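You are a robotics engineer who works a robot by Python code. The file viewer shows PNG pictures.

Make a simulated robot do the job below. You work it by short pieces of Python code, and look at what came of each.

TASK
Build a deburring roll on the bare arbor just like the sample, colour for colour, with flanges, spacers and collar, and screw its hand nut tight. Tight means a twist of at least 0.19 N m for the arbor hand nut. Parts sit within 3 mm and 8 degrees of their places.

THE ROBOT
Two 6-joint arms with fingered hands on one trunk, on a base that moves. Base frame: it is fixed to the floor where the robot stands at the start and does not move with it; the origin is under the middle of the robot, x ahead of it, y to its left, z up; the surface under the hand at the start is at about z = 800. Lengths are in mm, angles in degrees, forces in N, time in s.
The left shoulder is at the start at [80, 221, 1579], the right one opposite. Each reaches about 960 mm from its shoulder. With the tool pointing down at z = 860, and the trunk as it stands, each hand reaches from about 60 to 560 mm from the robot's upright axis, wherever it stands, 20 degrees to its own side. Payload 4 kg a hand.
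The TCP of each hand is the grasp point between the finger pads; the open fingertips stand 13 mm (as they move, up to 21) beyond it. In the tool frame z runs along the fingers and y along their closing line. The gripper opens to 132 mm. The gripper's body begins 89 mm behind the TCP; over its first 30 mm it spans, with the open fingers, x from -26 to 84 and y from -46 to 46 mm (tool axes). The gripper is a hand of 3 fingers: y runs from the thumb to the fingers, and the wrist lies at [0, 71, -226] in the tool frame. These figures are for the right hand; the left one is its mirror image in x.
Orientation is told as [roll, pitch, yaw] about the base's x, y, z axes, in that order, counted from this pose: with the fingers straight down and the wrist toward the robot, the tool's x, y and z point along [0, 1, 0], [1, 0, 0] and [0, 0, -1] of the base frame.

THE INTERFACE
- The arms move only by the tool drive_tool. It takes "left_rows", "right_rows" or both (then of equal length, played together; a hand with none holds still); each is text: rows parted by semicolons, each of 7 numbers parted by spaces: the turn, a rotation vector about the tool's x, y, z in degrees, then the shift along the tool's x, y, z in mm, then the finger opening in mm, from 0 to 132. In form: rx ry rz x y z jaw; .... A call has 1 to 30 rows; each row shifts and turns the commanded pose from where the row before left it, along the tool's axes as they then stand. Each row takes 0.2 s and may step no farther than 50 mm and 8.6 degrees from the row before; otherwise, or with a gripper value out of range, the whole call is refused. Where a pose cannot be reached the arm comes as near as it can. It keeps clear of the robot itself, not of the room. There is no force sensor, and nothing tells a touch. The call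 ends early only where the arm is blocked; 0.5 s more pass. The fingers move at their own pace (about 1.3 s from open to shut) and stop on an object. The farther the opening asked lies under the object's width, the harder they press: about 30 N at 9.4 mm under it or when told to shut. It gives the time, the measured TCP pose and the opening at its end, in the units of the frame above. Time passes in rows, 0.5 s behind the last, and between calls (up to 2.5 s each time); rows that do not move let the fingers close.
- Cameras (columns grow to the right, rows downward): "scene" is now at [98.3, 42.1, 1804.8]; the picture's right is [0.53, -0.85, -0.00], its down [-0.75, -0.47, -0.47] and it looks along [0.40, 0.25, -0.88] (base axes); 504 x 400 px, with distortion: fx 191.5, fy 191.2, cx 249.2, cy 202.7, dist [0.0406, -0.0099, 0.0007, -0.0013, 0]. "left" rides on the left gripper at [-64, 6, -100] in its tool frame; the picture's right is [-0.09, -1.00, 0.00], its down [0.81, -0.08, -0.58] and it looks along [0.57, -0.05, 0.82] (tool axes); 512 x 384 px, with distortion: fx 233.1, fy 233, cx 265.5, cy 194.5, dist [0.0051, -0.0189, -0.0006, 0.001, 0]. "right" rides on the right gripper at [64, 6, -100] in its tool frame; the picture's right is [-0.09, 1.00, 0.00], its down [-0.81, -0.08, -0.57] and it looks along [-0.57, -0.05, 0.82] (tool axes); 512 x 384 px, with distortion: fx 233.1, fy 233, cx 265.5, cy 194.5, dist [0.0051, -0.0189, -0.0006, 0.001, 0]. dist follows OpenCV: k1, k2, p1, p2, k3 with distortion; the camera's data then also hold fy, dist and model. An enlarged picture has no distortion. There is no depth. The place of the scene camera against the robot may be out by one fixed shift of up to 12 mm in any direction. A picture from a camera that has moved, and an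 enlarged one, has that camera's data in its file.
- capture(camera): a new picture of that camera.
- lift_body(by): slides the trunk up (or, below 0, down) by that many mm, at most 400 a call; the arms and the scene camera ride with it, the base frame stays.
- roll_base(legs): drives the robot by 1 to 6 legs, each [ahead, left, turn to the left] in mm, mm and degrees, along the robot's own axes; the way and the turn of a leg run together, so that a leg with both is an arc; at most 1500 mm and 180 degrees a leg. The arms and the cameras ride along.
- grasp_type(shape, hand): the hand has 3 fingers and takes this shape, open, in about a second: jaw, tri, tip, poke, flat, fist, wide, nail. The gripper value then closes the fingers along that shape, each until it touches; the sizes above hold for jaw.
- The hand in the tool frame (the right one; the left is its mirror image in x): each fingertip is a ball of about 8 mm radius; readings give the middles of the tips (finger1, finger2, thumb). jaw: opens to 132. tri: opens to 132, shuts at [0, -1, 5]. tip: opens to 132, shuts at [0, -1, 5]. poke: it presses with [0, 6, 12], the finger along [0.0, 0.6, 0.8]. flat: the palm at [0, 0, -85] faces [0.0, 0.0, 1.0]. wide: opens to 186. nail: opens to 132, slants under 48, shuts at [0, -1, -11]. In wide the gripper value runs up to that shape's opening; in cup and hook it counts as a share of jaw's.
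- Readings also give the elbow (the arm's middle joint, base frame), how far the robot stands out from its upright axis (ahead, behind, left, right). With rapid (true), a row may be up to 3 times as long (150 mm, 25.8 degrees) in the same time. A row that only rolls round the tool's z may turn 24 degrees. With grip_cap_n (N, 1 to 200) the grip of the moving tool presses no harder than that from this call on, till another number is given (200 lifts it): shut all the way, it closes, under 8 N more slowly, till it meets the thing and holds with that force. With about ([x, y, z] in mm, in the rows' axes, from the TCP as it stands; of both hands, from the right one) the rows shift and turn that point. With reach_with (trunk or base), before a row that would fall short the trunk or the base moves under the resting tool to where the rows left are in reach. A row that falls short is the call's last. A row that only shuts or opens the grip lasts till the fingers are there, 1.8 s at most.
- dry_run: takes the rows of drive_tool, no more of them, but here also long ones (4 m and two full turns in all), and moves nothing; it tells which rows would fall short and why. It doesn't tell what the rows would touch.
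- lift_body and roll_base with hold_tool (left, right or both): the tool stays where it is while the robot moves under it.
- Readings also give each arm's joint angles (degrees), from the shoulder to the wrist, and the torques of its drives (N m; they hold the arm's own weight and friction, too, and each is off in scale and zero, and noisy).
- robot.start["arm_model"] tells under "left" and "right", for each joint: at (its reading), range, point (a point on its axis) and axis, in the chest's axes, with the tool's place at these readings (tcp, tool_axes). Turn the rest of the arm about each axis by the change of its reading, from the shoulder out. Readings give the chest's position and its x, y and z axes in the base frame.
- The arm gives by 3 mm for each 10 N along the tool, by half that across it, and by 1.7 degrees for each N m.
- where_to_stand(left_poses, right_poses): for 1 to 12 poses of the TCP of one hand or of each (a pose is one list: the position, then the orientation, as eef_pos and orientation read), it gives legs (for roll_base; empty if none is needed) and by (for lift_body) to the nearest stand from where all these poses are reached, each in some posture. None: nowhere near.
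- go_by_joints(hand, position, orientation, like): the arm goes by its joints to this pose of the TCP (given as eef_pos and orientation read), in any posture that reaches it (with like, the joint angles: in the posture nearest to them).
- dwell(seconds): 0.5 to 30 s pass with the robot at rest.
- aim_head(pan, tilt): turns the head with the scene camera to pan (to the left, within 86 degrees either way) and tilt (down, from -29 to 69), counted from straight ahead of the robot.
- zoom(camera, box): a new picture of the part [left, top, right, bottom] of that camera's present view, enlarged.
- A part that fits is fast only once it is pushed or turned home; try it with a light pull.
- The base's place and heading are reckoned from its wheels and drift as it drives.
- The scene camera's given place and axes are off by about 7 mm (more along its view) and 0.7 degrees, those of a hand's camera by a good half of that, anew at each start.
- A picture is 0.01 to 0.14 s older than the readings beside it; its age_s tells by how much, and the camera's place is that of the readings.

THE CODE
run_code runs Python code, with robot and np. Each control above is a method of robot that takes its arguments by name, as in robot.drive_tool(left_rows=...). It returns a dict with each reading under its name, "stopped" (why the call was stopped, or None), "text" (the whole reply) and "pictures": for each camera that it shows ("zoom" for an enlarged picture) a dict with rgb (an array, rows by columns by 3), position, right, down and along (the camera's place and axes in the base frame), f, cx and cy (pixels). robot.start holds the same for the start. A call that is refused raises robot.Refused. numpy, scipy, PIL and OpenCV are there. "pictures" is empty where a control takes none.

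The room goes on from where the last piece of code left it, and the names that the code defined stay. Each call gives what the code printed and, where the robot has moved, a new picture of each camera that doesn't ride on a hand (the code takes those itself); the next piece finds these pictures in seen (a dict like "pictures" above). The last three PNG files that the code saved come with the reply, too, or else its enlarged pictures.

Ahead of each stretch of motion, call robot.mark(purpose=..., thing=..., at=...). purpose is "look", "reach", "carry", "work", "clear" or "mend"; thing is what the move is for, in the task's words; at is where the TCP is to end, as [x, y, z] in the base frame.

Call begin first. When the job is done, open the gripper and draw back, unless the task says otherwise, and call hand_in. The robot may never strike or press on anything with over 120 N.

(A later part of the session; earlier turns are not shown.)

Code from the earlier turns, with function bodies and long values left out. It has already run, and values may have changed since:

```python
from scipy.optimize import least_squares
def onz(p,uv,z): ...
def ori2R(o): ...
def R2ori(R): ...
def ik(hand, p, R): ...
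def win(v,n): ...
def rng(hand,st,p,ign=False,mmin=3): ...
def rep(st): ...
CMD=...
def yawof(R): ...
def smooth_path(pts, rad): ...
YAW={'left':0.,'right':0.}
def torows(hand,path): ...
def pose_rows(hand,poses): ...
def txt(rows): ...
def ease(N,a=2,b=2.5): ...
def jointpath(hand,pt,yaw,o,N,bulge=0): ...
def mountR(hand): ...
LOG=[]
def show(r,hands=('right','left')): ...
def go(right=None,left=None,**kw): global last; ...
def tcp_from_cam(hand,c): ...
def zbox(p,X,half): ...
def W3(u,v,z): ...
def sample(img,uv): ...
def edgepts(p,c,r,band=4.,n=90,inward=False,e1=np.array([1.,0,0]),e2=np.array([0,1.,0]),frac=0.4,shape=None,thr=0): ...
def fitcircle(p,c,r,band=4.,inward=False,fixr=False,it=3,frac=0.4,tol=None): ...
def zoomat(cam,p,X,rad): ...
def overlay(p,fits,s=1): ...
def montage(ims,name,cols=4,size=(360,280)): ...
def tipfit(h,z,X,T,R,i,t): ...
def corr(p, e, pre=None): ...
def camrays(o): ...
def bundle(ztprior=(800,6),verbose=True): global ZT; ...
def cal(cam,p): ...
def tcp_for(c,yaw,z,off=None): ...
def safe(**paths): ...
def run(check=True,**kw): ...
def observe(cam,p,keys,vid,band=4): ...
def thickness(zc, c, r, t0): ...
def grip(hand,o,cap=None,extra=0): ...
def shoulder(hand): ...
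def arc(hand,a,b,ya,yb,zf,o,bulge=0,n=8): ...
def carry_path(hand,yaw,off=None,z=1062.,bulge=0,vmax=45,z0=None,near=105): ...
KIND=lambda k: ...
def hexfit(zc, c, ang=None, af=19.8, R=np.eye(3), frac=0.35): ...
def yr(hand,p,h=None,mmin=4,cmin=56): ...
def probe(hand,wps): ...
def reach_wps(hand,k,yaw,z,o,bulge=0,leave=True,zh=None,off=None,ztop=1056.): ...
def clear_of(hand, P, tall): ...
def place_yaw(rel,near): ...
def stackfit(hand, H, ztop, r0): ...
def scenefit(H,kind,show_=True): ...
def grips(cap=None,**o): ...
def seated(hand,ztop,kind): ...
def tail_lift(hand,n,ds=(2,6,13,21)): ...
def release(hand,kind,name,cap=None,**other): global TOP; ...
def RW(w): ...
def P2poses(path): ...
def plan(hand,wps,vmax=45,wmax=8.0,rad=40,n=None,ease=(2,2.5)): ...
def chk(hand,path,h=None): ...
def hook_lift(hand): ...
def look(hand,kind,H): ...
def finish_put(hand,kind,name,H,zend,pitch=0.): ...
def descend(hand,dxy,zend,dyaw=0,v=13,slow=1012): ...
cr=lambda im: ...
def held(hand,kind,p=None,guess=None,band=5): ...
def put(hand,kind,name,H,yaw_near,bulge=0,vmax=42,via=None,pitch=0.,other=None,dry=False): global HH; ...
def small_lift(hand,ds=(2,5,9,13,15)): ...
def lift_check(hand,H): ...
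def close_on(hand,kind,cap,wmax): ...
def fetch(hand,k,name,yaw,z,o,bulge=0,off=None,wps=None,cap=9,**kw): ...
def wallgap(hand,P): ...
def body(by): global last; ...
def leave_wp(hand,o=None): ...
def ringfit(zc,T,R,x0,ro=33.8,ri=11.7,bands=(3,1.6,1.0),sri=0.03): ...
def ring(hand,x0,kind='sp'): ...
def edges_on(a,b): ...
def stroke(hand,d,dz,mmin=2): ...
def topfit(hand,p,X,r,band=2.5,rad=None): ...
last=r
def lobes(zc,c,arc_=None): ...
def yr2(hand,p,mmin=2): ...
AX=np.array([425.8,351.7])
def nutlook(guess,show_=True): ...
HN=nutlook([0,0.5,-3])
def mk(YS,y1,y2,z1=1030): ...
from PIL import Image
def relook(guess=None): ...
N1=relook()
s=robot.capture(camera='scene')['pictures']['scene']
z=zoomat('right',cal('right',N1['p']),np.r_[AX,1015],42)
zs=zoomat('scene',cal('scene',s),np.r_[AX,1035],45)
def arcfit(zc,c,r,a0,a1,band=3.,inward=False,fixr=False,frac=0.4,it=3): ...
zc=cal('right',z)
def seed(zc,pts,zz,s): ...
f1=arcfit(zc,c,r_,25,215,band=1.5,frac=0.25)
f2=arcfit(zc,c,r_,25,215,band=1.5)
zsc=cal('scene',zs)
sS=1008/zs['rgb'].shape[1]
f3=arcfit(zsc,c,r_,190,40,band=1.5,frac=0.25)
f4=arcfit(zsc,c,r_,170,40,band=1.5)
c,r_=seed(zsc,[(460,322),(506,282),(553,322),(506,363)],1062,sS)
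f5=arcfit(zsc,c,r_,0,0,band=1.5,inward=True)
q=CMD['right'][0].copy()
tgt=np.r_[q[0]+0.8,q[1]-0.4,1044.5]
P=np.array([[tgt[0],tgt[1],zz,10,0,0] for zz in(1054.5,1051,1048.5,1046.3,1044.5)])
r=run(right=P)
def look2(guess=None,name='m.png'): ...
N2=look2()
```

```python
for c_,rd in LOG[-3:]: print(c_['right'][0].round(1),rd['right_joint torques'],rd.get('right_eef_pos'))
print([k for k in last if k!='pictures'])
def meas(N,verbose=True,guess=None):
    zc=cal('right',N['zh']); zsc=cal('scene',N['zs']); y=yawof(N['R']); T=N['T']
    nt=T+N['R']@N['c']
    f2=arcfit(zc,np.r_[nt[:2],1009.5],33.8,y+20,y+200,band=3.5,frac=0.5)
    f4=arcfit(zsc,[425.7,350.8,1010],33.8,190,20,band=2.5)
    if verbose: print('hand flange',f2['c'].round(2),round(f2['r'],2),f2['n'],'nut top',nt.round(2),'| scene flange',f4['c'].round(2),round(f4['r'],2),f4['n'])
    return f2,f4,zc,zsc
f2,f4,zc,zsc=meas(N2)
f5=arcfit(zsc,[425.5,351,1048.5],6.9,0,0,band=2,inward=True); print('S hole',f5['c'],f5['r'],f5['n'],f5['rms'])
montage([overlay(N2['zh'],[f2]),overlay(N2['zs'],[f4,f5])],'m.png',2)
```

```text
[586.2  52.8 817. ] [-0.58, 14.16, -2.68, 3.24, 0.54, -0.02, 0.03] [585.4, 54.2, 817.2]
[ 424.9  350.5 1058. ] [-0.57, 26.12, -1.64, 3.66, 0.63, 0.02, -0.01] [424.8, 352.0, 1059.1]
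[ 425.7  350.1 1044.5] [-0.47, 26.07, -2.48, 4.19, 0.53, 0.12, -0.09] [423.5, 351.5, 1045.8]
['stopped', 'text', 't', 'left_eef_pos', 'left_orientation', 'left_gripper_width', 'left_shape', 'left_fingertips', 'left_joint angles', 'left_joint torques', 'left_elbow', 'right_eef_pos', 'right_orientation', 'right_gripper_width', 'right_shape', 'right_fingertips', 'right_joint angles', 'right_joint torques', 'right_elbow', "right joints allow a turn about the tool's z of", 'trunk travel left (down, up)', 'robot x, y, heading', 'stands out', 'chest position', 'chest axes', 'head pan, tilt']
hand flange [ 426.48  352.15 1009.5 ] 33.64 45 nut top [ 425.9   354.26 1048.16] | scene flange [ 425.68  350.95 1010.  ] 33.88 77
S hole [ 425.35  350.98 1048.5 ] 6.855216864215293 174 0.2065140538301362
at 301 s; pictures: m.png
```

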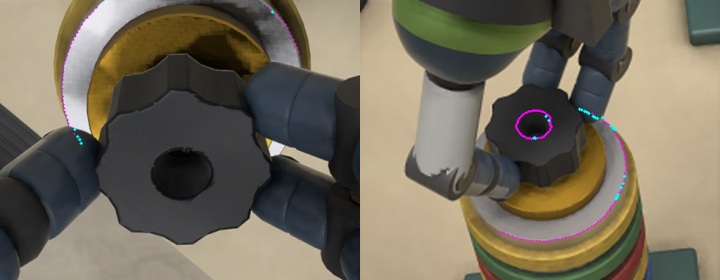

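```python
CT=np.array([0.2,1.2,0])
A0=CMD['right'][0]+CMD['right'][1]@CT      # commanded nut axis
print(A0)
ys=[9,6,0]+list(np.linspace(-8.2,-90,11))+[-93]
zs_=[1043.3,1042.3,1041.8]+list(np.linspace(1041.7,1041.3,12))
P=np.array([[*(A0-ori2R([0,0,y])@CT)[:2],zz,y,0,0] for y,zz in zip(ys,zs_)])
robot.mark(purpose='work',thing='hand nut',at=[float(AX[0]),float(AX[1]),1035.])
r=run(right=P)
print(r['right_joint torques'],r["right joints allow a turn about the tool's z of"])
N3=look2()
```

```text
[ 426.83  350.52 1044.5 ]
right rows 15 min margin 5.7 nan 0
t 304.6 stopped None chest [77.1, -106.6, 1583.2] base [78.3, -107.5, 48.2]
right pos [ 426.1  353.2 1043.7] ori [-0.2, 0.0, -92.8] w 32.1 | meas-cmd [-0.59  1.47  2.4 ] q [-26.6, 17.8, 0.0, 83.8, 9.0, -62.5, 166.5]
[-1.24, 18.34, -2.12, 4.02, 0.6, 0.7, 0.19] [0.0, -120.0]
nut hole(tool) [-0.07  1.44 -3.  ] r 6.84 77 lobe rel -1.8 r 18.06 66 | tcp-cmd [1.26 2.7  1.67]
T [ 427.95  354.43 1042.97] [ -0.15   0.02 -93.03]
at 305 s; pictures: scene, z.png, zs.png
```

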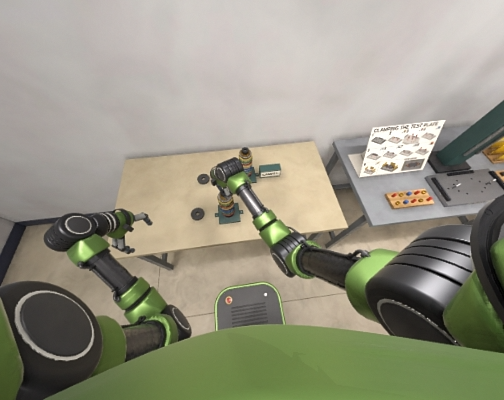

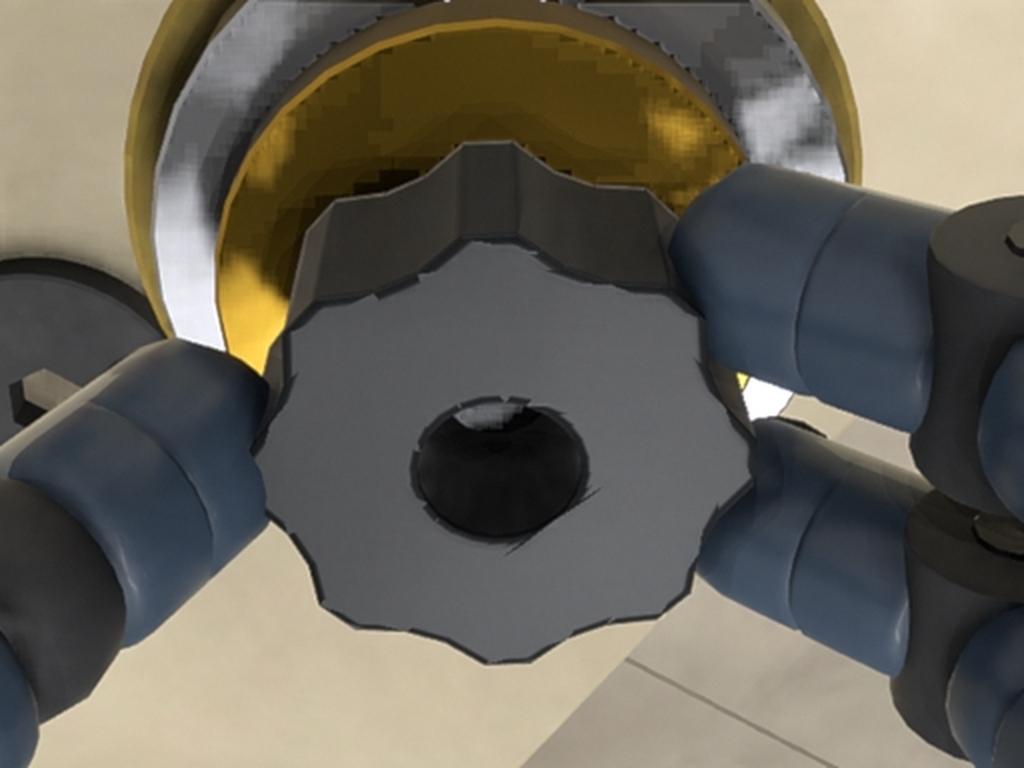

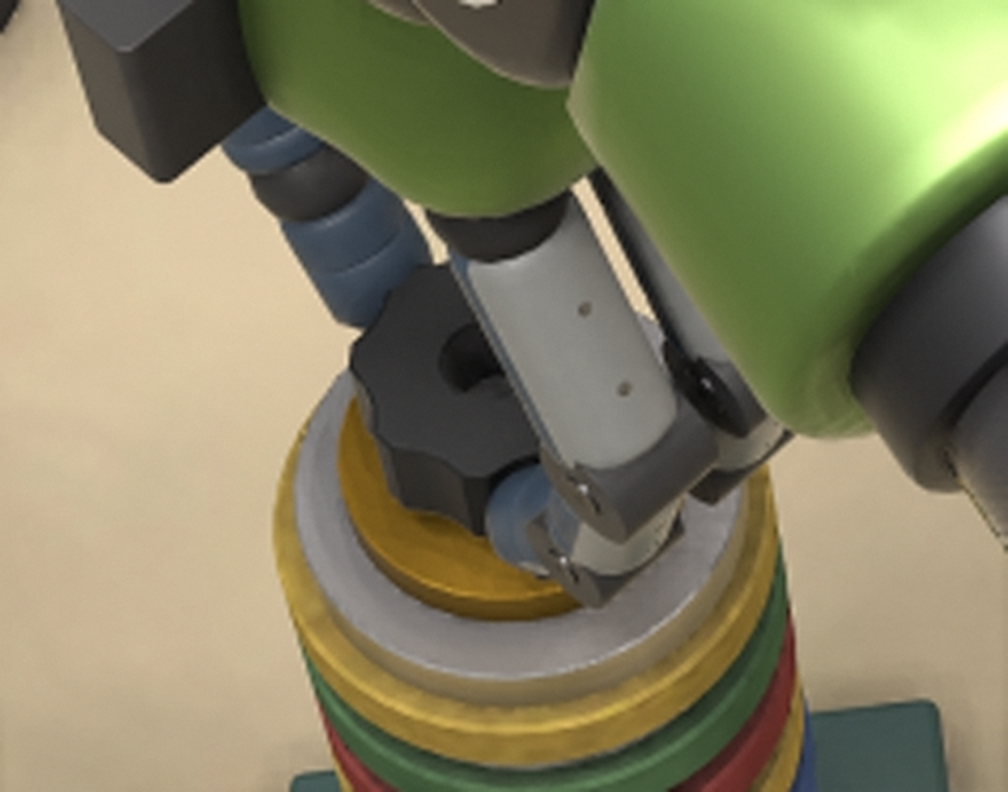

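```python
print(last['right_fingertips'])
def rolls(y0,y1,step=24.):
    # eased yaw values from y0 to y1: first and last rows are short (they may carry a shift)
    s=np.sign(y1-y0); D=abs(y1-y0); e=8.; n=int(np.ceil((D-2*e)/step-1e-9))
    return [y0+s*e]+list(y0+s*(e+(D-2*e)*np.arange(1,n+1)/n))+[y1]
def back(z1,y1,step=24.,o=50,xy=None):
    p=CMD['right'][0]; y0=YAW['right']; xy=A0[:2] if xy is None else xy
    return [[*p,y0,o,0]]+[[*xy,z1,y,o,0] for y in rolls(y0,y1,step)]
P=np.array(back(1041.5,19.5,20))
print(txt(pose_rows('right',P2poses(P))))
r=run(right=P)
N4=look2([0,0,-4.])
```

```text
[[12.6, 22.2, 5.0], [-12.4, 23.8, 5.0], [0.7, -24.6, 4.0]]
0.000 0.000 -0.000 0.000 0.000 0.000 50.000;0.000 0.000 -8.000 0.200 1.200 -0.200 50.000;0.000 0.000 -19.300 0.000 0.000 0.000 50.000;0.000 0.000 -19.300 0.000 0.000 0.000 50.000;0.000 0.000 -19.300 0.000 0.000 0.000 50.000;0.000 0.000 -19.300 0.000 0.000 0.000 50.000;0.000 0.000 -19.300 0.000 0.000 0.000 50.000;0.000 0.000 -8.000 0.000 0.000 0.000 50.000
right rows 8 min margin 3.8 nan 0
t 307.7 stopped None chest [76.9, -104.5, 1584.4] base [78.2, -107.5, 48.2]
right pos [ 426.2  352.7 1043.9] ori [0.2, 0.4, 19.6] w 49.1 | meas-cmd [-0.63  2.18  2.4 ] q [-22.5, 38.0, 0.0, 51.3, 33.4, -113.2, 57.9]
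nut hole(tool) [ 0.07 -0.2  -4.  ] r 6.8 76 lobe rel 20.0 r 18.55 67 | tcp-cmd [-1.24  1.75  1.12]
T [ 425.58  352.27 1042.62] [ 0.2   0.42 19.57]
at 308 s; pictures: scene, z.png, zs.png
```

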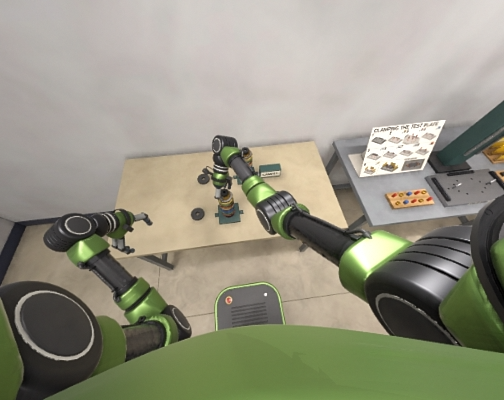

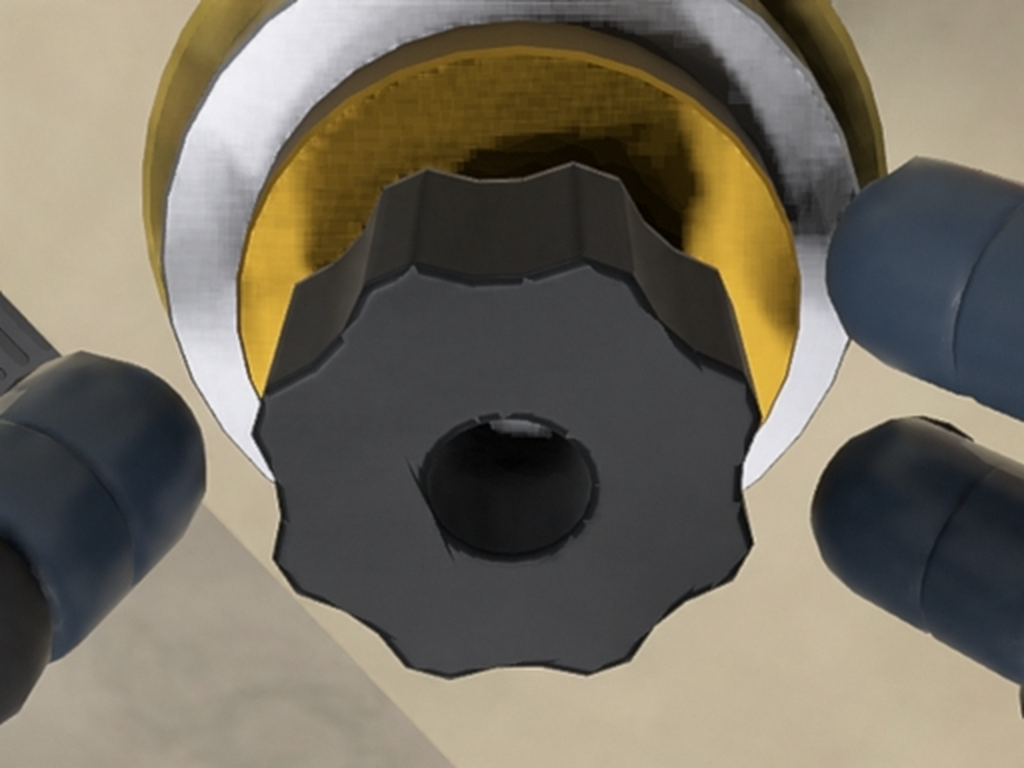

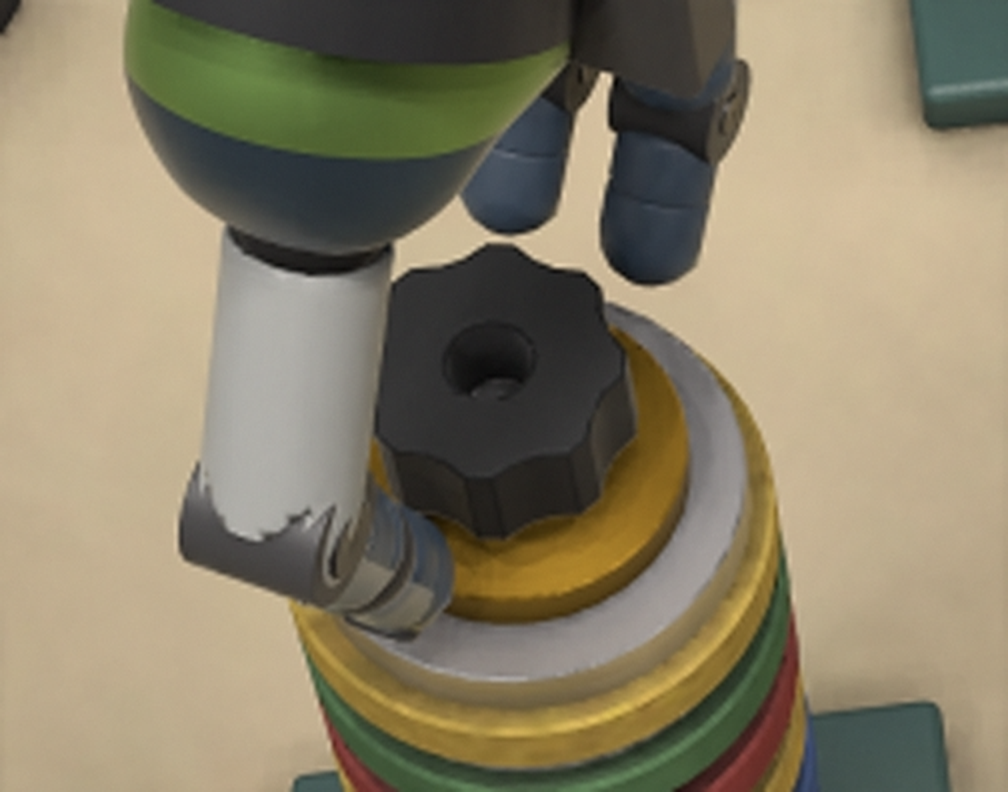

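```python
def nuth(N,zg):
    zsc=cal('scene',N['zs']); f4=arcfit(zsc,[425.7,350.8,1010],33.8,215,20,band=2.5,fixr=True)
    f5=arcfit(zsc,[425.5,351,zg],6.9,0,0,band=2,inward=True)
    o=zsc['position']; d=f5['c']-o; ax=f4['c'][:2]+[-0.2,0.2]; u=d[:2]/np.linalg.norm(d[:2]); k=((ax-o[:2])@u)/np.linalg.norm(d[:2])
    X=o+k*d; print('flange',f4['c'][:2].round(2),f4['n'],'hole r',round(f5['r'],2),f5['n'],'nut top z %.2f'%X[2],'side %.2f'%np.cross(u,X[:2]-ax)); return X[2]
for N,zg in((N2,1048.5),(N4,1046.5)): nuth(N,zg)
print(N4['ph'],N3['ph'])
```

```text
flange [425.7  350.85] 62 hole r 6.86 174 nut top z 1048.27 side 0.09
flange [425.81 350.82] 65 hole r 6.89 164 nut top z 1045.66 side 0.17
39.55204520646916 40.13736549804461
at 308 s; pictures: none, as the robot has not moved
```

```python
def stroke(z0,press,adv,y0=19.5,y1=-93.,yb=19.5,step=24.,o=50,xy=None):
    xy=A0[:2] if xy is None else xy
    rows=[[*xy,z0,y0,0,0]]
    ys=rolls(y0,y1,step); rows+=[[*xy,z0-press-(adv/2 if i<len(ys)-1 else adv),y,0,0] for i,y in enumerate(ys)]
    if yb is not None:
        rows+=[[*xy,z0-press-adv,y1,o,0]]+[[*xy,z0-adv,y,o,0] for y in rolls(y1,yb,24.2 if 0 else 24)]
    return rows
z0=CMD['right'][0][2]
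S=stroke(z0,1.3,0.5,step=17)
print(len(S))
for k in range(2):
    r=run(right=np.array(stroke(CMD['right'][0][2],1.3,0.5,step=17)))
    N5=look2([0,0,-3.]); nuth(N5,1045); print(N5['ph'])
```

```text
17
right rows 17 min margin 4.0 nan 0
t 313.1 stopped None chest [76.8, -104.4, 1584.4] base [78.2, -107.5, 48.2]
right pos [ 424.4  353.  1041.9] ori [0.0, 0.5, 19.8] w 49.8 | meas-cmd [-2.43  2.48  0.9 ] q [-22.5, 38.1, 0.0, 50.9, 33.3, -113.2, 57.8]
nut hole(tool) [-0.3  -0.02 -3.  ] r 6.9 76 lobe rel 1.7 r 18.83 67 | tcp-cmd [-1.46  2.07  2.6 ]
T [ 425.37  352.59 1043.6 ] [-0.13  0.52 19.64]
flange [425.87 350.87] 64 hole r 6.86 167 nut top z 1045.08 side 0.13
21.317512391708036
right rows 17 min margin 4.1 nan 0
t 318.6 stopped None chest [76.8, -104.6, 1584.4] base [78.2, -107.5, 48.2]
right pos [ 426.4  352.  1041.5] ori [0.2, 0.4, 19.6] w 49.7 | meas-cmd [-0.43  1.48  1.  ] q [-22.4, 38.1, 0.0, 50.9, 33.4, -113.0, 57.6]
nut hole(tool) [-0.37 -0.75 -2.99] r 6.9 69 lobe rel -16.5 r 18.83 67 | tcp-cmd [-2.36  1.1   0.71]
T [ 424.46  351.62 1041.21] [ 0.23  0.53 19.46]
flange [425.81 350.75] 66 hole r 6.84 154 nut top z 1044.64 side 0.16
2.9612664124690684
at 319 s; pictures: scene, z.png, zs.png
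```

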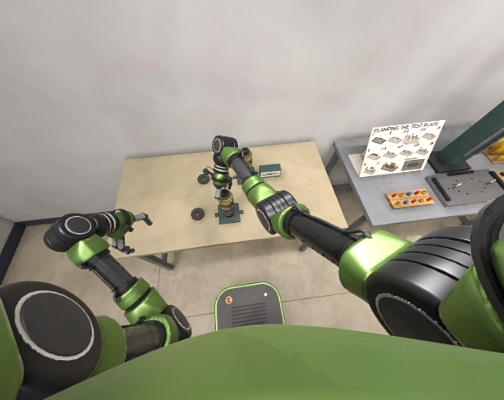

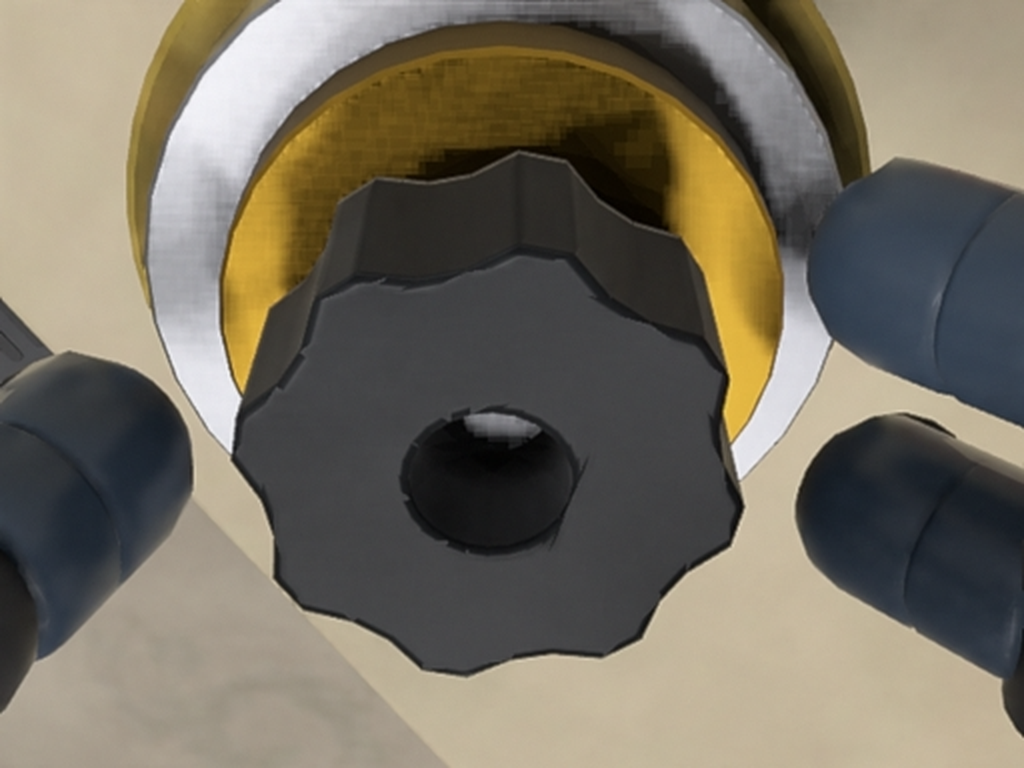

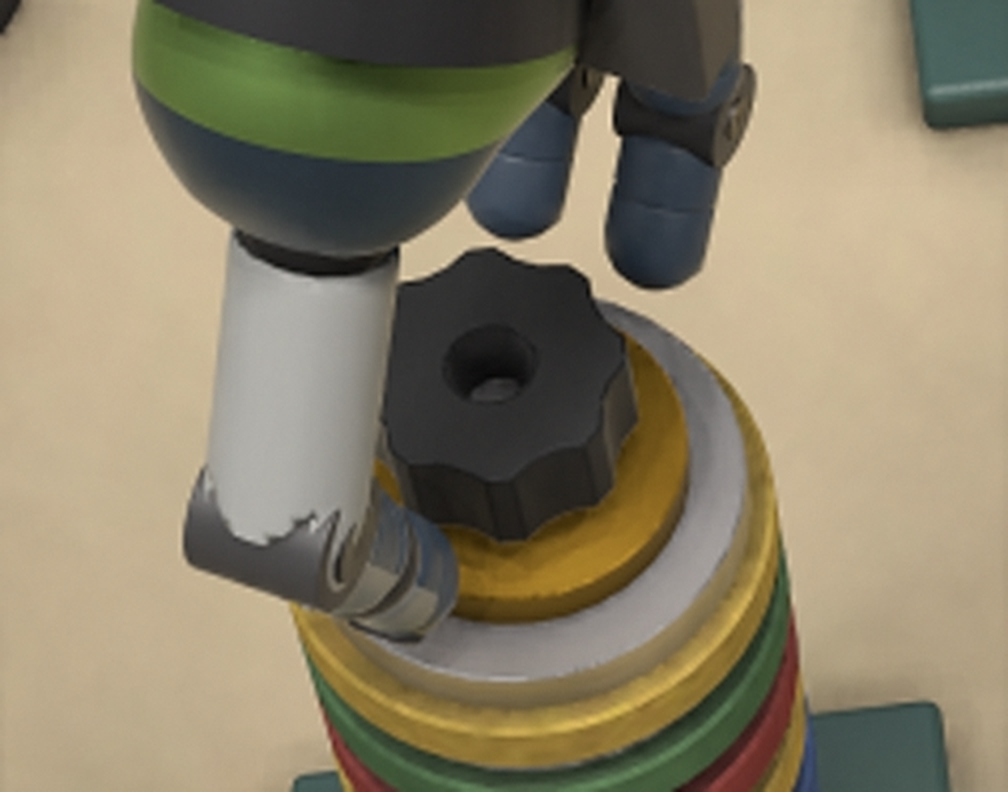

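```python
def rolls(y0,y1,step=24.,e=8.4):
    s=np.sign(y1-y0); D=abs(y1-y0); n=int(np.ceil((D-2*e)/step-1e-9))
    return [y0+s*e]+list(y0+s*(e+(D-2*e)*np.arange(1,n+1)/n))+[y1]
H=[1044.64]
for k in range(4):
    z0=CMD['right'][0][2]
    P=np.array(stroke(z0,0.3,0.52)+stroke(z0-0.52,0.3,0.52))
    r=run(right=P)
    if r['stopped']: break
    N5=look2([0,0,-3.]); h=nuth(N5,H[-1]-1); print('phase',N5['ph'],'drop',H[-1]-h); H.append(h)
    if H[-2]-h<0.6: print('not sinking'); break
```

```text
right rows 28 min margin 4.2 nan 0
t 328.4 stopped None chest [76.8, -104.5, 1584.4] base [78.2, -107.5, 48.2]
right pos [ 426.3  353.1 1040.5] ori [0.2, 0.2, 19.7] w 49.7 | meas-cmd [-0.53  2.58  1.04] q [-22.5, 38.1, 0.0, 50.7, 33.1, -112.8, 57.5]
nut hole(tool) [-0.95 -0.69 -3.  ] r 6.88 70 lobe rel -11.4 r 18.77 67 | tcp-cmd [-1.88  2.59  1.72]
T [ 424.95  353.11 1041.18] [ 0.22  0.26 19.6 ]
flange [425.85 350.8 ] 64 hole r 6.88 173 nut top z 1043.42 side 0.11
phase 8.151905109170936 drop 1.216318888614751
right rows 28 min margin 4.4 nan 0
t 338.1 stopped None chest [76.8, -104.5, 1584.4] base [78.2, -107.5, 48.2]
right pos [ 423.9  351.8 1039.9] ori [0.1, 0.4, 20.0] w 50.1 | meas-cmd [-2.93  1.28  1.48] q [-22.4, 38.0, 0.0, 50.6, 33.1, -112.7, 57.2]
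nut hole(tool) [-0.51 -0.43 -3.  ] r 6.9 64 lobe rel -5.1 r 18.84 67 | tcp-cmd [-2.2   2.32  0.96]
T [ 424.63  352.84 1039.38] [ 0.15  0.42 19.78]
flange [425.86 350.8 ] 65 hole r 6.98 152 nut top z 1042.29 side 0.14
phase 14.725375723071116 drop 1.12931625541637
right rows 28 min margin 4.6 nan 0
t 347.5 stopped None chest [76.8, -104.6, 1584.4] base [78.2, -107.5, 48.2]
right pos [ 426.1  351.8 1039.3] ori [0.1, 0.3, 19.6] w 50.3 | meas-cmd [-0.73  1.28  1.92] q [-22.4, 38.2, 0.0, 50.2, 33.1, -112.4, 57.3]
nut hole(tool) [-0.88 -1.03 -3.  ] r 6.67 75 lobe rel 3.2 r 18.58 67 | tcp-cmd [-1.98  2.16  1.13]
T [ 424.85  352.68 1038.51] [ 0.11  0.31 19.51]
flange [425.85 350.79] 65 hole r 6.84 150 nut top z 1041.43 side 0.18
phase 22.740814244066463 drop 0.8652620149812265
right rows 28 min margin 4.7 nan 0
t 357.0 stopped None chest [76.9, -104.6, 1584.4] base [78.2, -107.5, 48.2]
right pos [ 425.9  352.4 1036.9] ori [0.2, 0.4, 19.9] w 50.1 | meas-cmd [-0.93  1.88  0.56] q [-22.4, 38.1, 0.0, 50.0, 33.0, -112.4, 56.9]
nut hole(tool) [-0.95 -0.19 -3.  ] r 6.69 75 lobe rel 13.6 r 18.66 67 | tcp-cmd [-1.5  1.3  0.3]
T [ 425.33  351.82 1036.64] [ 0.18  0.39 19.84]
flange [425.84 350.79] 62 hole r 6.88 152 nut top z 1040.22 side 0.26
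phase 33.39831354582237 drop 1.212260281243971
at 357 s; pictures: scene, z.png, zs.png
```

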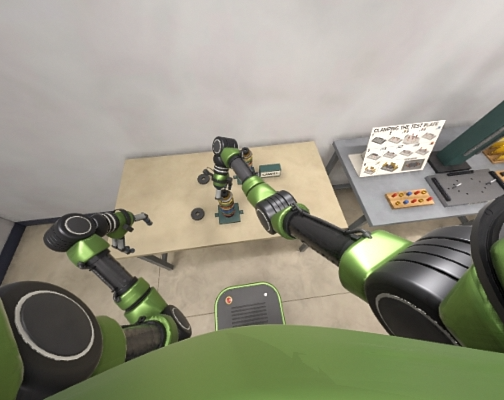

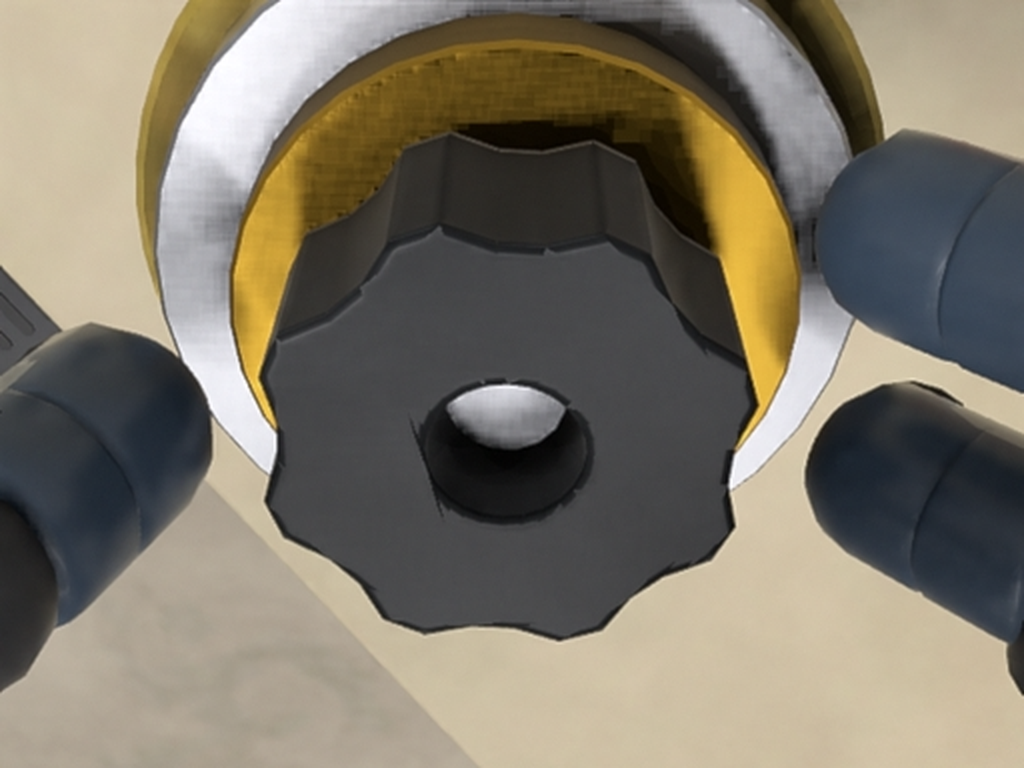

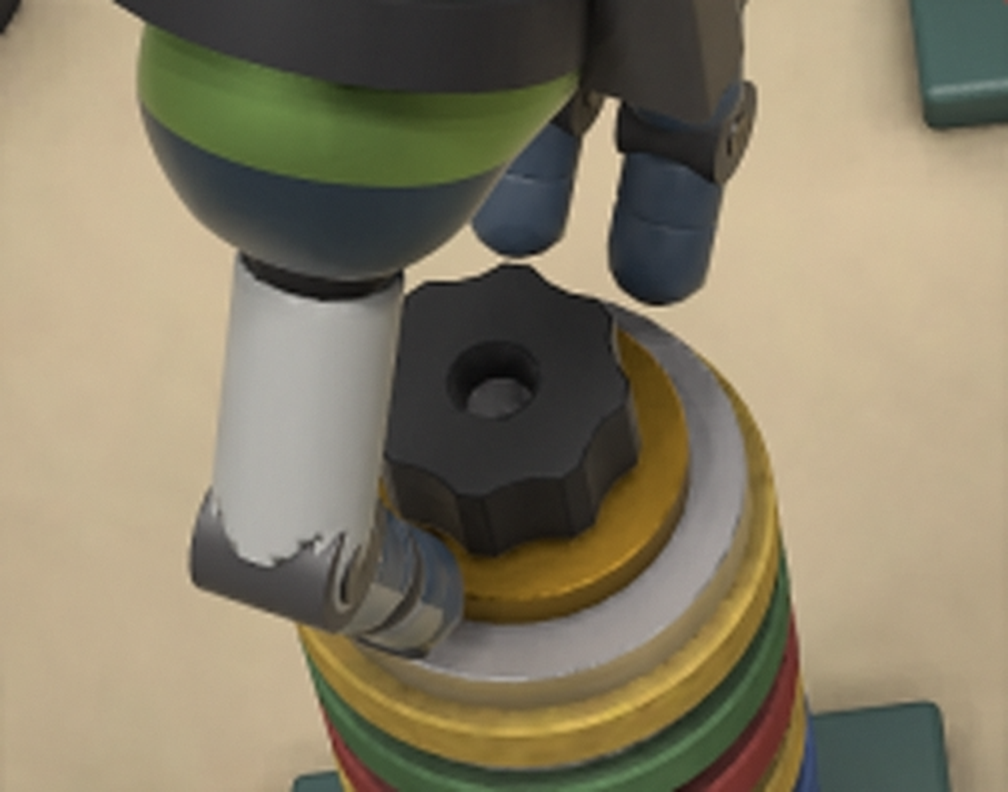

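```python
z0=CMD['right'][0][2]
P=np.array(stroke(z0,0.3,0.54)+stroke(z0-0.54,0.3,0.54))
r=run(right=P)
N5=look2([0,0,-3.]); h=nuth(N5,H[-1]-1); print('phase',N5['ph'],'drop',H[-1]-h); H.append(h)
```

```text
right rows 28 min margin 4.9 nan 0
t 366.8 stopped None chest [76.8, -104.6, 1584.4] base [78.2, -107.5, 48.2]
right pos [ 425.1  352.7 1036.5] ori [0.1, 0.3, 19.8] w 49.3 | meas-cmd [-1.73  2.18  1.24] q [-22.5, 38.1, 0.0, 49.9, 32.8, -112.2, 56.9]
nut hole(tool) [-0.79 -0.6  -3.  ] r 6.65 73 lobe rel 19.0 r 18.64 67 | tcp-cmd [-1.04  1.54  0.59]
T [ 425.79  352.06 1035.85] [ 0.16  0.23 19.73]
flange [425.76 350.74] 62 hole r 6.78 142 nut top z 1039.24 side 0.32
phase 38.7239959421835 drop 0.9736789818307443
at 367 s; pictures: scene, z.png, zs.png
```

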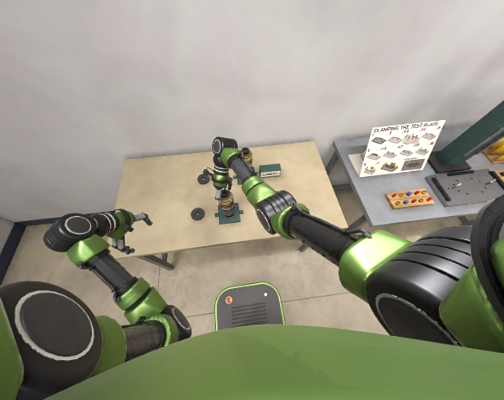

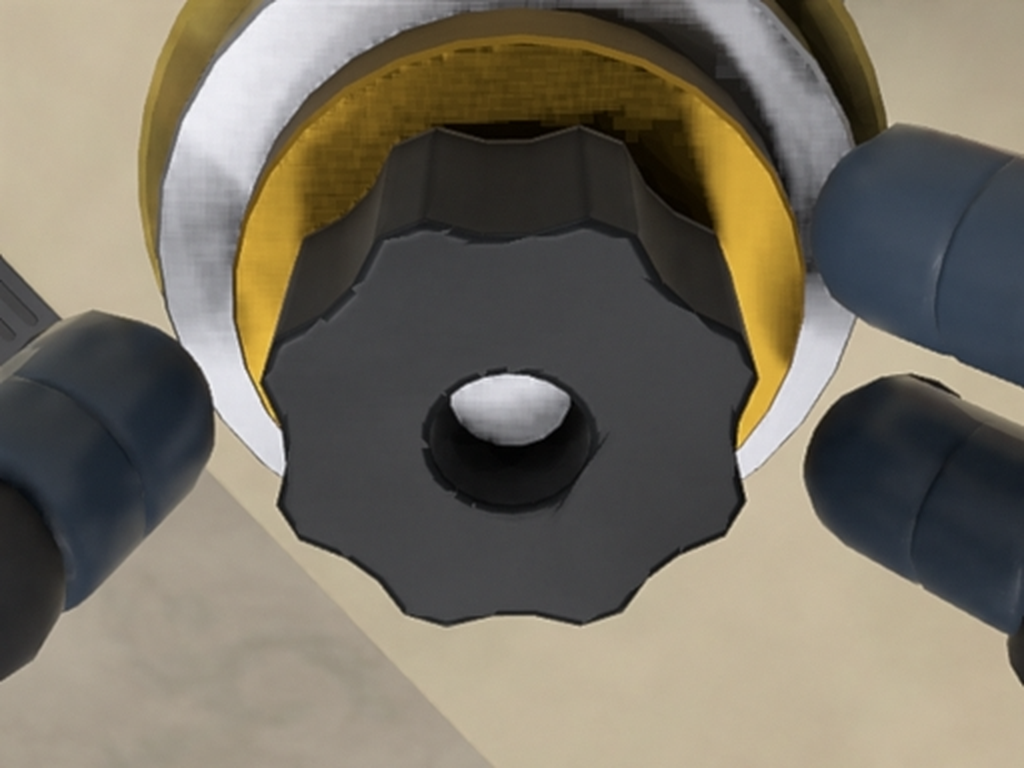

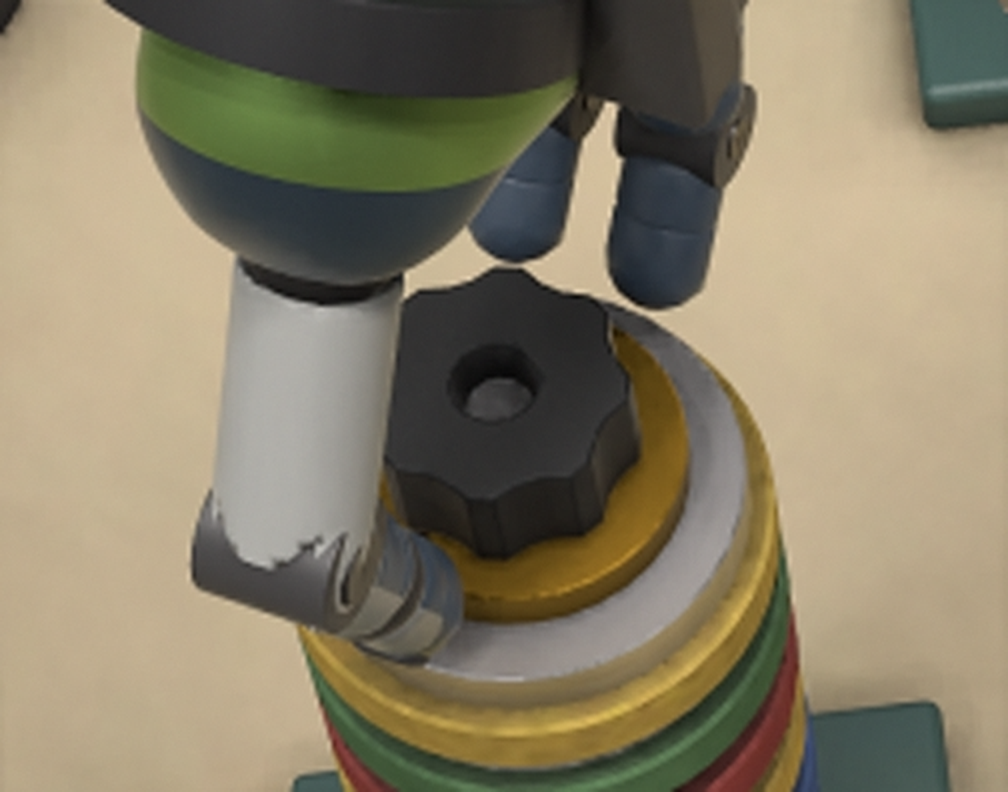

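```python
def fwd(step=17,y1=-93.,adv=0.54,press=0.3,**kw):
    r=run(right=np.array(stroke(CMD['right'][0][2],press,adv,y0=YAW['right'],y1=y1,yb=None,step=step)),**kw)
    print('torques',r['right_joint torques'],'tips',r['right_fingertips']); return r
r=fwd()
N6=look2([0,0,-3.])
```

```text
right rows 9 min margin 5.1 nan 0
t 369.9 stopped None chest [82.8, -102.9, 1585.1] base [78.5, -107.6, 48.2]
right pos [ 435.5  351.6 1034.2] ori [0.2, 0.2, -92.2] w 30.0 | meas-cmd [ 8.67  1.08 -0.22] q [-25.9, 17.4, 0.0, 83.2, 9.6, -61.2, 164.7]
torques [-13.13, 14.13, -2.16, 4.19, 5.92, -1.04, 1.81] tips [[12.2, 11.5, 1.9], [-12.6, 25.8, 4.3], [0.6, -22.9, 3.6]]
nut hole(tool) [-2.42  0.82 -3.01] r 10.4 34 lobe rel 0.7 r 16.28 28 | tcp-cmd [10.41  1.49 -0.47]
T [ 437.24  352.01 1033.95] [  0.24   0.17 -92.37]
at 370 s; pictures: scene, z.png, zs.png
```

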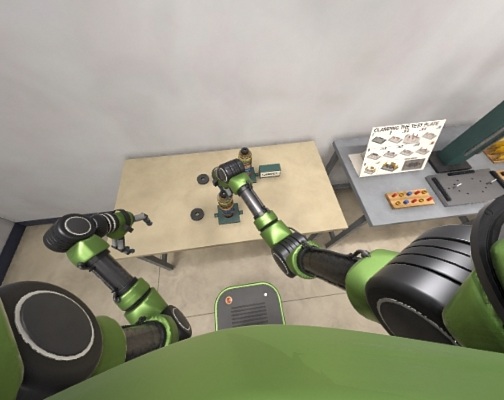

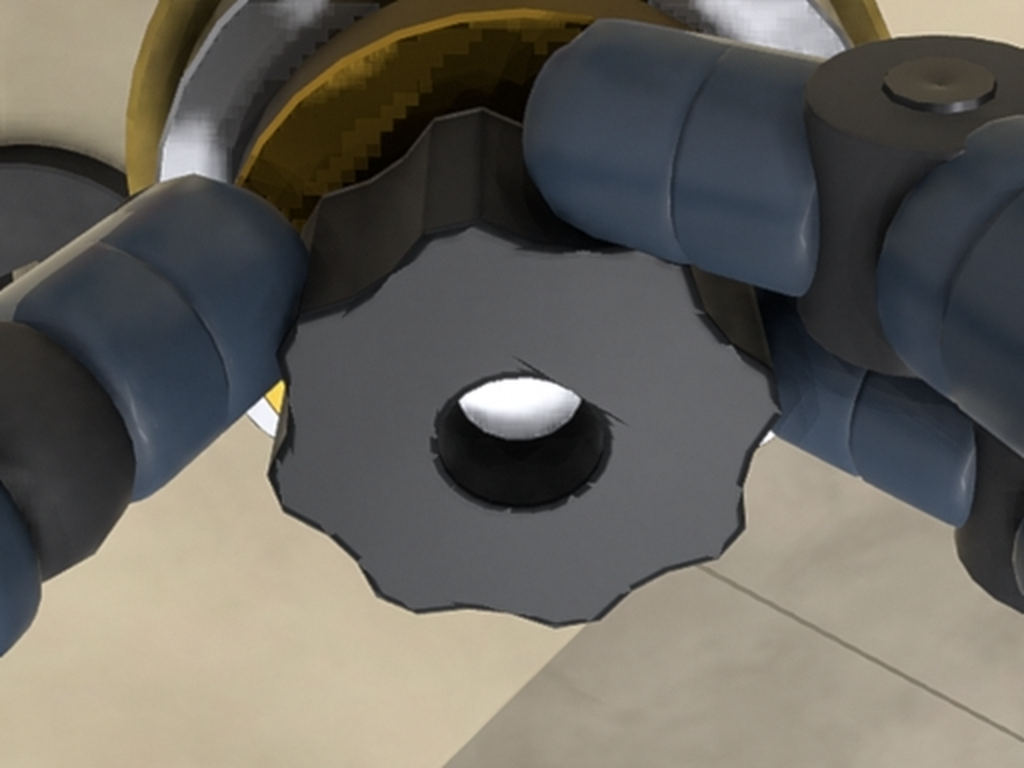

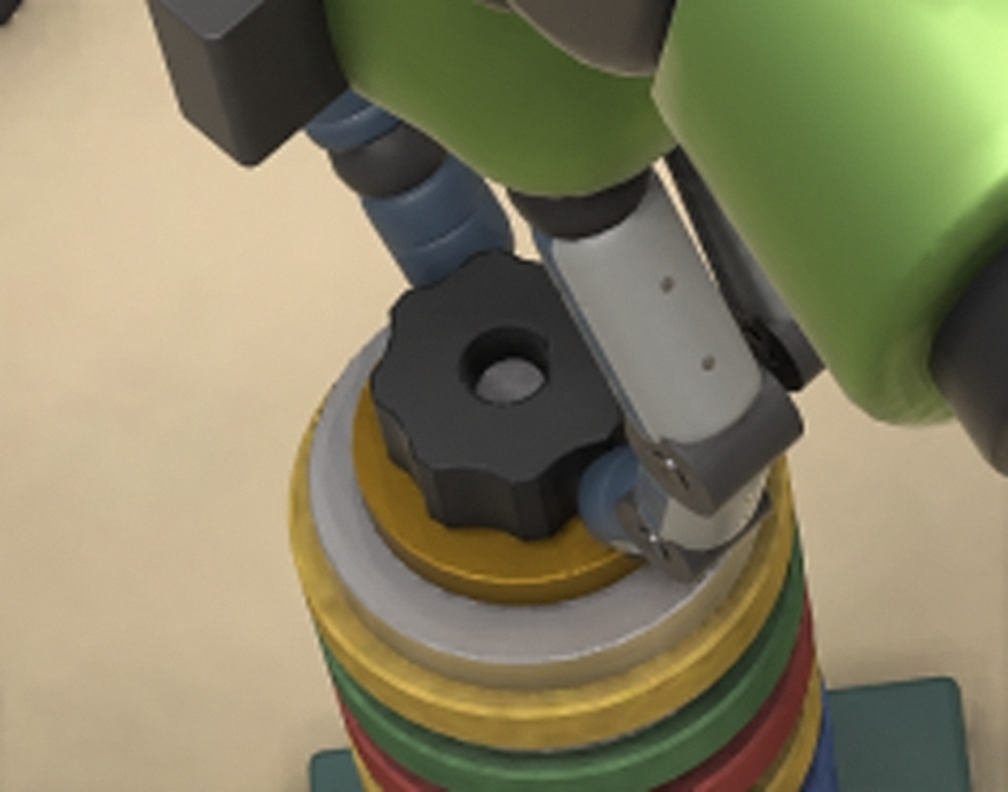

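```python
loaded={k:v for k,v in last.items() if k!='pictures'}
p=CMD['right'][0]
r=run(right=np.array([[*p,-93,56,0]]))
print(r['right_joint torques'],r['right_fingertips'])
N7=look2([0,0,-3.])
free={k:v for k,v in last.items() if k!='pictures'}
print(robot.start['arm_model']['right'].keys() if isinstance(robot.start['arm_model']['right'],dict) else robot.start['arm_model']['right'])
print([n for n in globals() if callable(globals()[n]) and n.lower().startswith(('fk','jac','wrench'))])
```

```text
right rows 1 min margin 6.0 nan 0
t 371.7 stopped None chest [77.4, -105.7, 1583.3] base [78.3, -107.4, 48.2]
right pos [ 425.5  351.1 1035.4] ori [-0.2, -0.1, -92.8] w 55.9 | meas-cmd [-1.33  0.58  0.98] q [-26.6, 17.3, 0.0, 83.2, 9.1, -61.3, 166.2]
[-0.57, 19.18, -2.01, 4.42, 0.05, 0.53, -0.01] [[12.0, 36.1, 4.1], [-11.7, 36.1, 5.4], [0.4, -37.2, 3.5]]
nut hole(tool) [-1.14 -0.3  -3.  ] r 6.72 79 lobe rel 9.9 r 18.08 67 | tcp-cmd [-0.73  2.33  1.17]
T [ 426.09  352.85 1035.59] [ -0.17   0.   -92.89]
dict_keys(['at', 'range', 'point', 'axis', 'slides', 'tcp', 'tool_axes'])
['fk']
at 372 s; pictures: scene, z.png, zs.png
```

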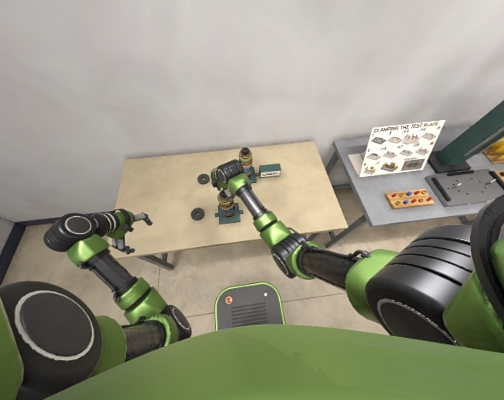

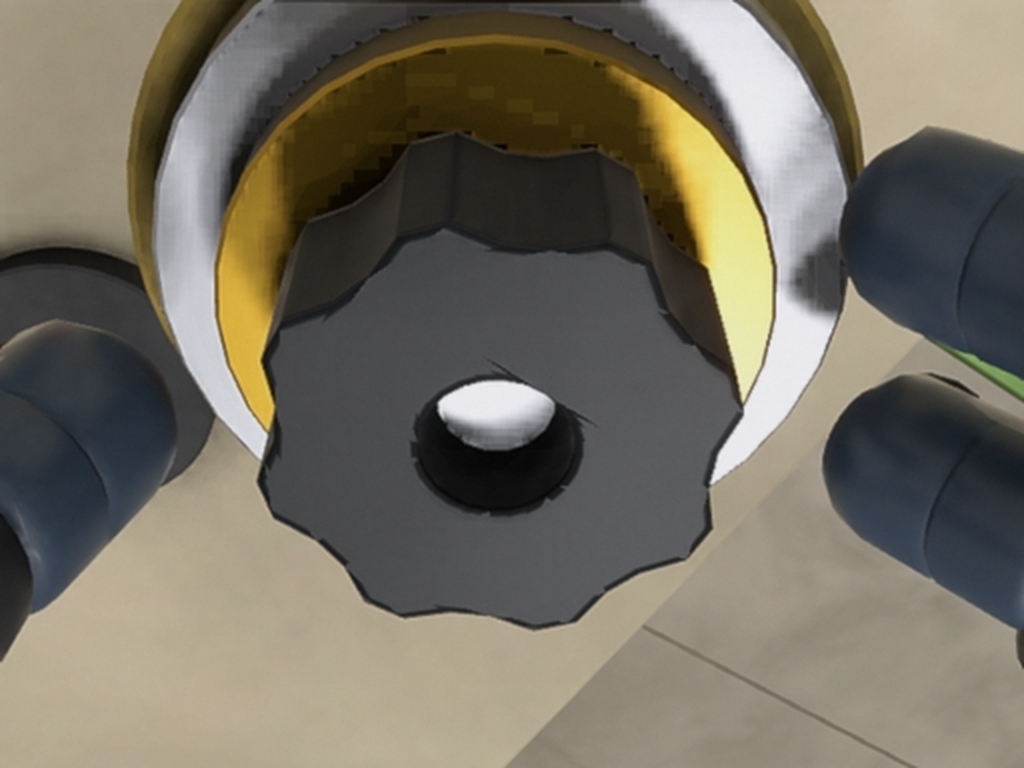

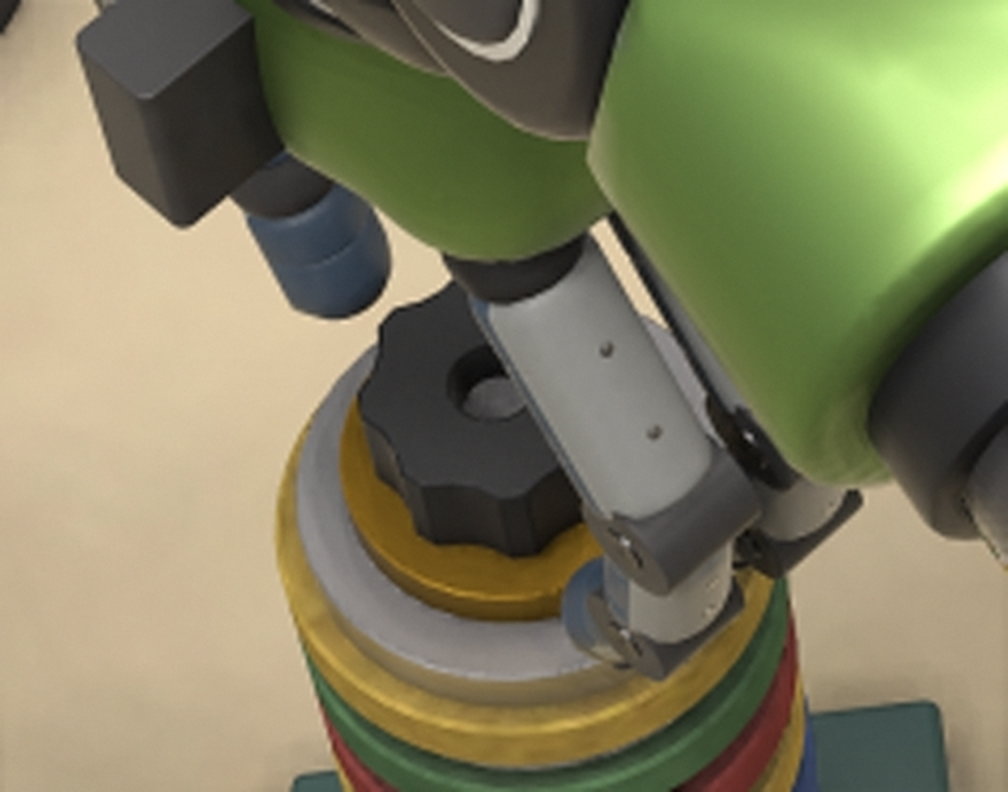

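```python
from scipy.spatial.transform import Rotation as Rot
AM=robot.start['arm_model']['right']
def jac(rd):
    q=np.array(rd['right_joint angles'],float); pts=np.array(AM['point'],float); ax=np.array(AM['axis'],float); tcp=np.array(AM['tcp'],float); TA=np.array(AM['tool_axes'],float)
    for i in range(len(q)):
        Rm=Rot.from_rotvec(ax[i]*np.radians(q[i]-AM['at'][i])).as_matrix(); o=pts[i].copy()
        pts[i+1:]=(pts[i+1:]-o)@Rm.T+o; ax[i+1:]=ax[i+1:]@Rm.T; tcp=Rm@(tcp-o)+o; TA=TA@Rm.T
    C=np.array(rd['chest axes'],float); c0=np.array(rd['chest position'],float)
    pts=pts@C+c0; ax=ax@C; tcp=tcp@C+c0
    return pts,ax,tcp,TA@C
def wrench(ld,fr,at):
    pts,ax,tcp,TA=jac(ld); P_=tcp+np.array(at)
    J=np.c_[np.cross(ax,(P_-pts)/1000),ax]; dt=np.array(ld['right_joint torques'])-np.array(fr['right_joint torques'])
    sig=np.hypot(np.array([.6,.8,.5,.5,.2,.15,.08]),0.06*np.abs(dt))
    pri=np.diag([1/100,1/100,1/100,1/.25,1/.25,1/10])
    A=np.r_[J/sig[:,None],pri]; b=np.r_[dt/sig,np.zeros(6)]
    x=np.linalg.lstsq(A,b,rcond=None)[0]; cov=np.linalg.inv(A.T@A)
    return x,np.sqrt(np.diag(cov)),dt,J@x,tcp
print(AM['range'],loaded['right_joint angles'])
x,sd,dt,fit,tcp=wrench(loaded,free,[-12.5,1,-5]); print('F,M by hand on nut',x.round(2),'sd',sd.round(2)); print(dt,fit.round(2),tcp,loaded['right_eef_pos'])
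zc=cal('right',N6['zh']); f=fitcircle(zc,np.r_[426,353,1038.6],6.7,band=3,inward=True,it=4); print(f['c'],f['r'],f['n'],N6['R'].T@(f['c']-N6['T'])); lb=lobes(zc,f['c'],arc_=(-92-90,50)); print('phase loaded',lb['ph'],'free',N7['ph'],'before',N5['ph'])
```

```text
[[-107.0, 107.0], [-66.0, 124.0], [0.0, 0.0], [2.0, 147.0], [-164.0, 164.0], [-115.0, 115.0], [-172.0, 172.0]] [-25.9, 17.4, 0.0, 83.2, 9.6, -61.2, 164.7]
F,M by hand on nut [-23.51  -1.44   1.35   0.23   0.02   0.48] sd [1.22 1.44 1.35 0.24 0.23 0.23]
[-12.56  -5.05  -0.15  -0.23   5.87  -1.57   1.82] [-13.14  -3.36   0.    -0.85   5.55  -1.67   1.84] [ 436.35  350.11 1038.28] [435.5, 351.6, 1034.2]
[ 425.99  351.43 1038.6 ] 6.6237563023818105 79 [-11.2    1.03  -4.7 ]
phase loaded 7.805677606056711 free 6.9709641485417135 before 38.7239959421835
at 372 s; pictures: none, as the robot has not moved
```

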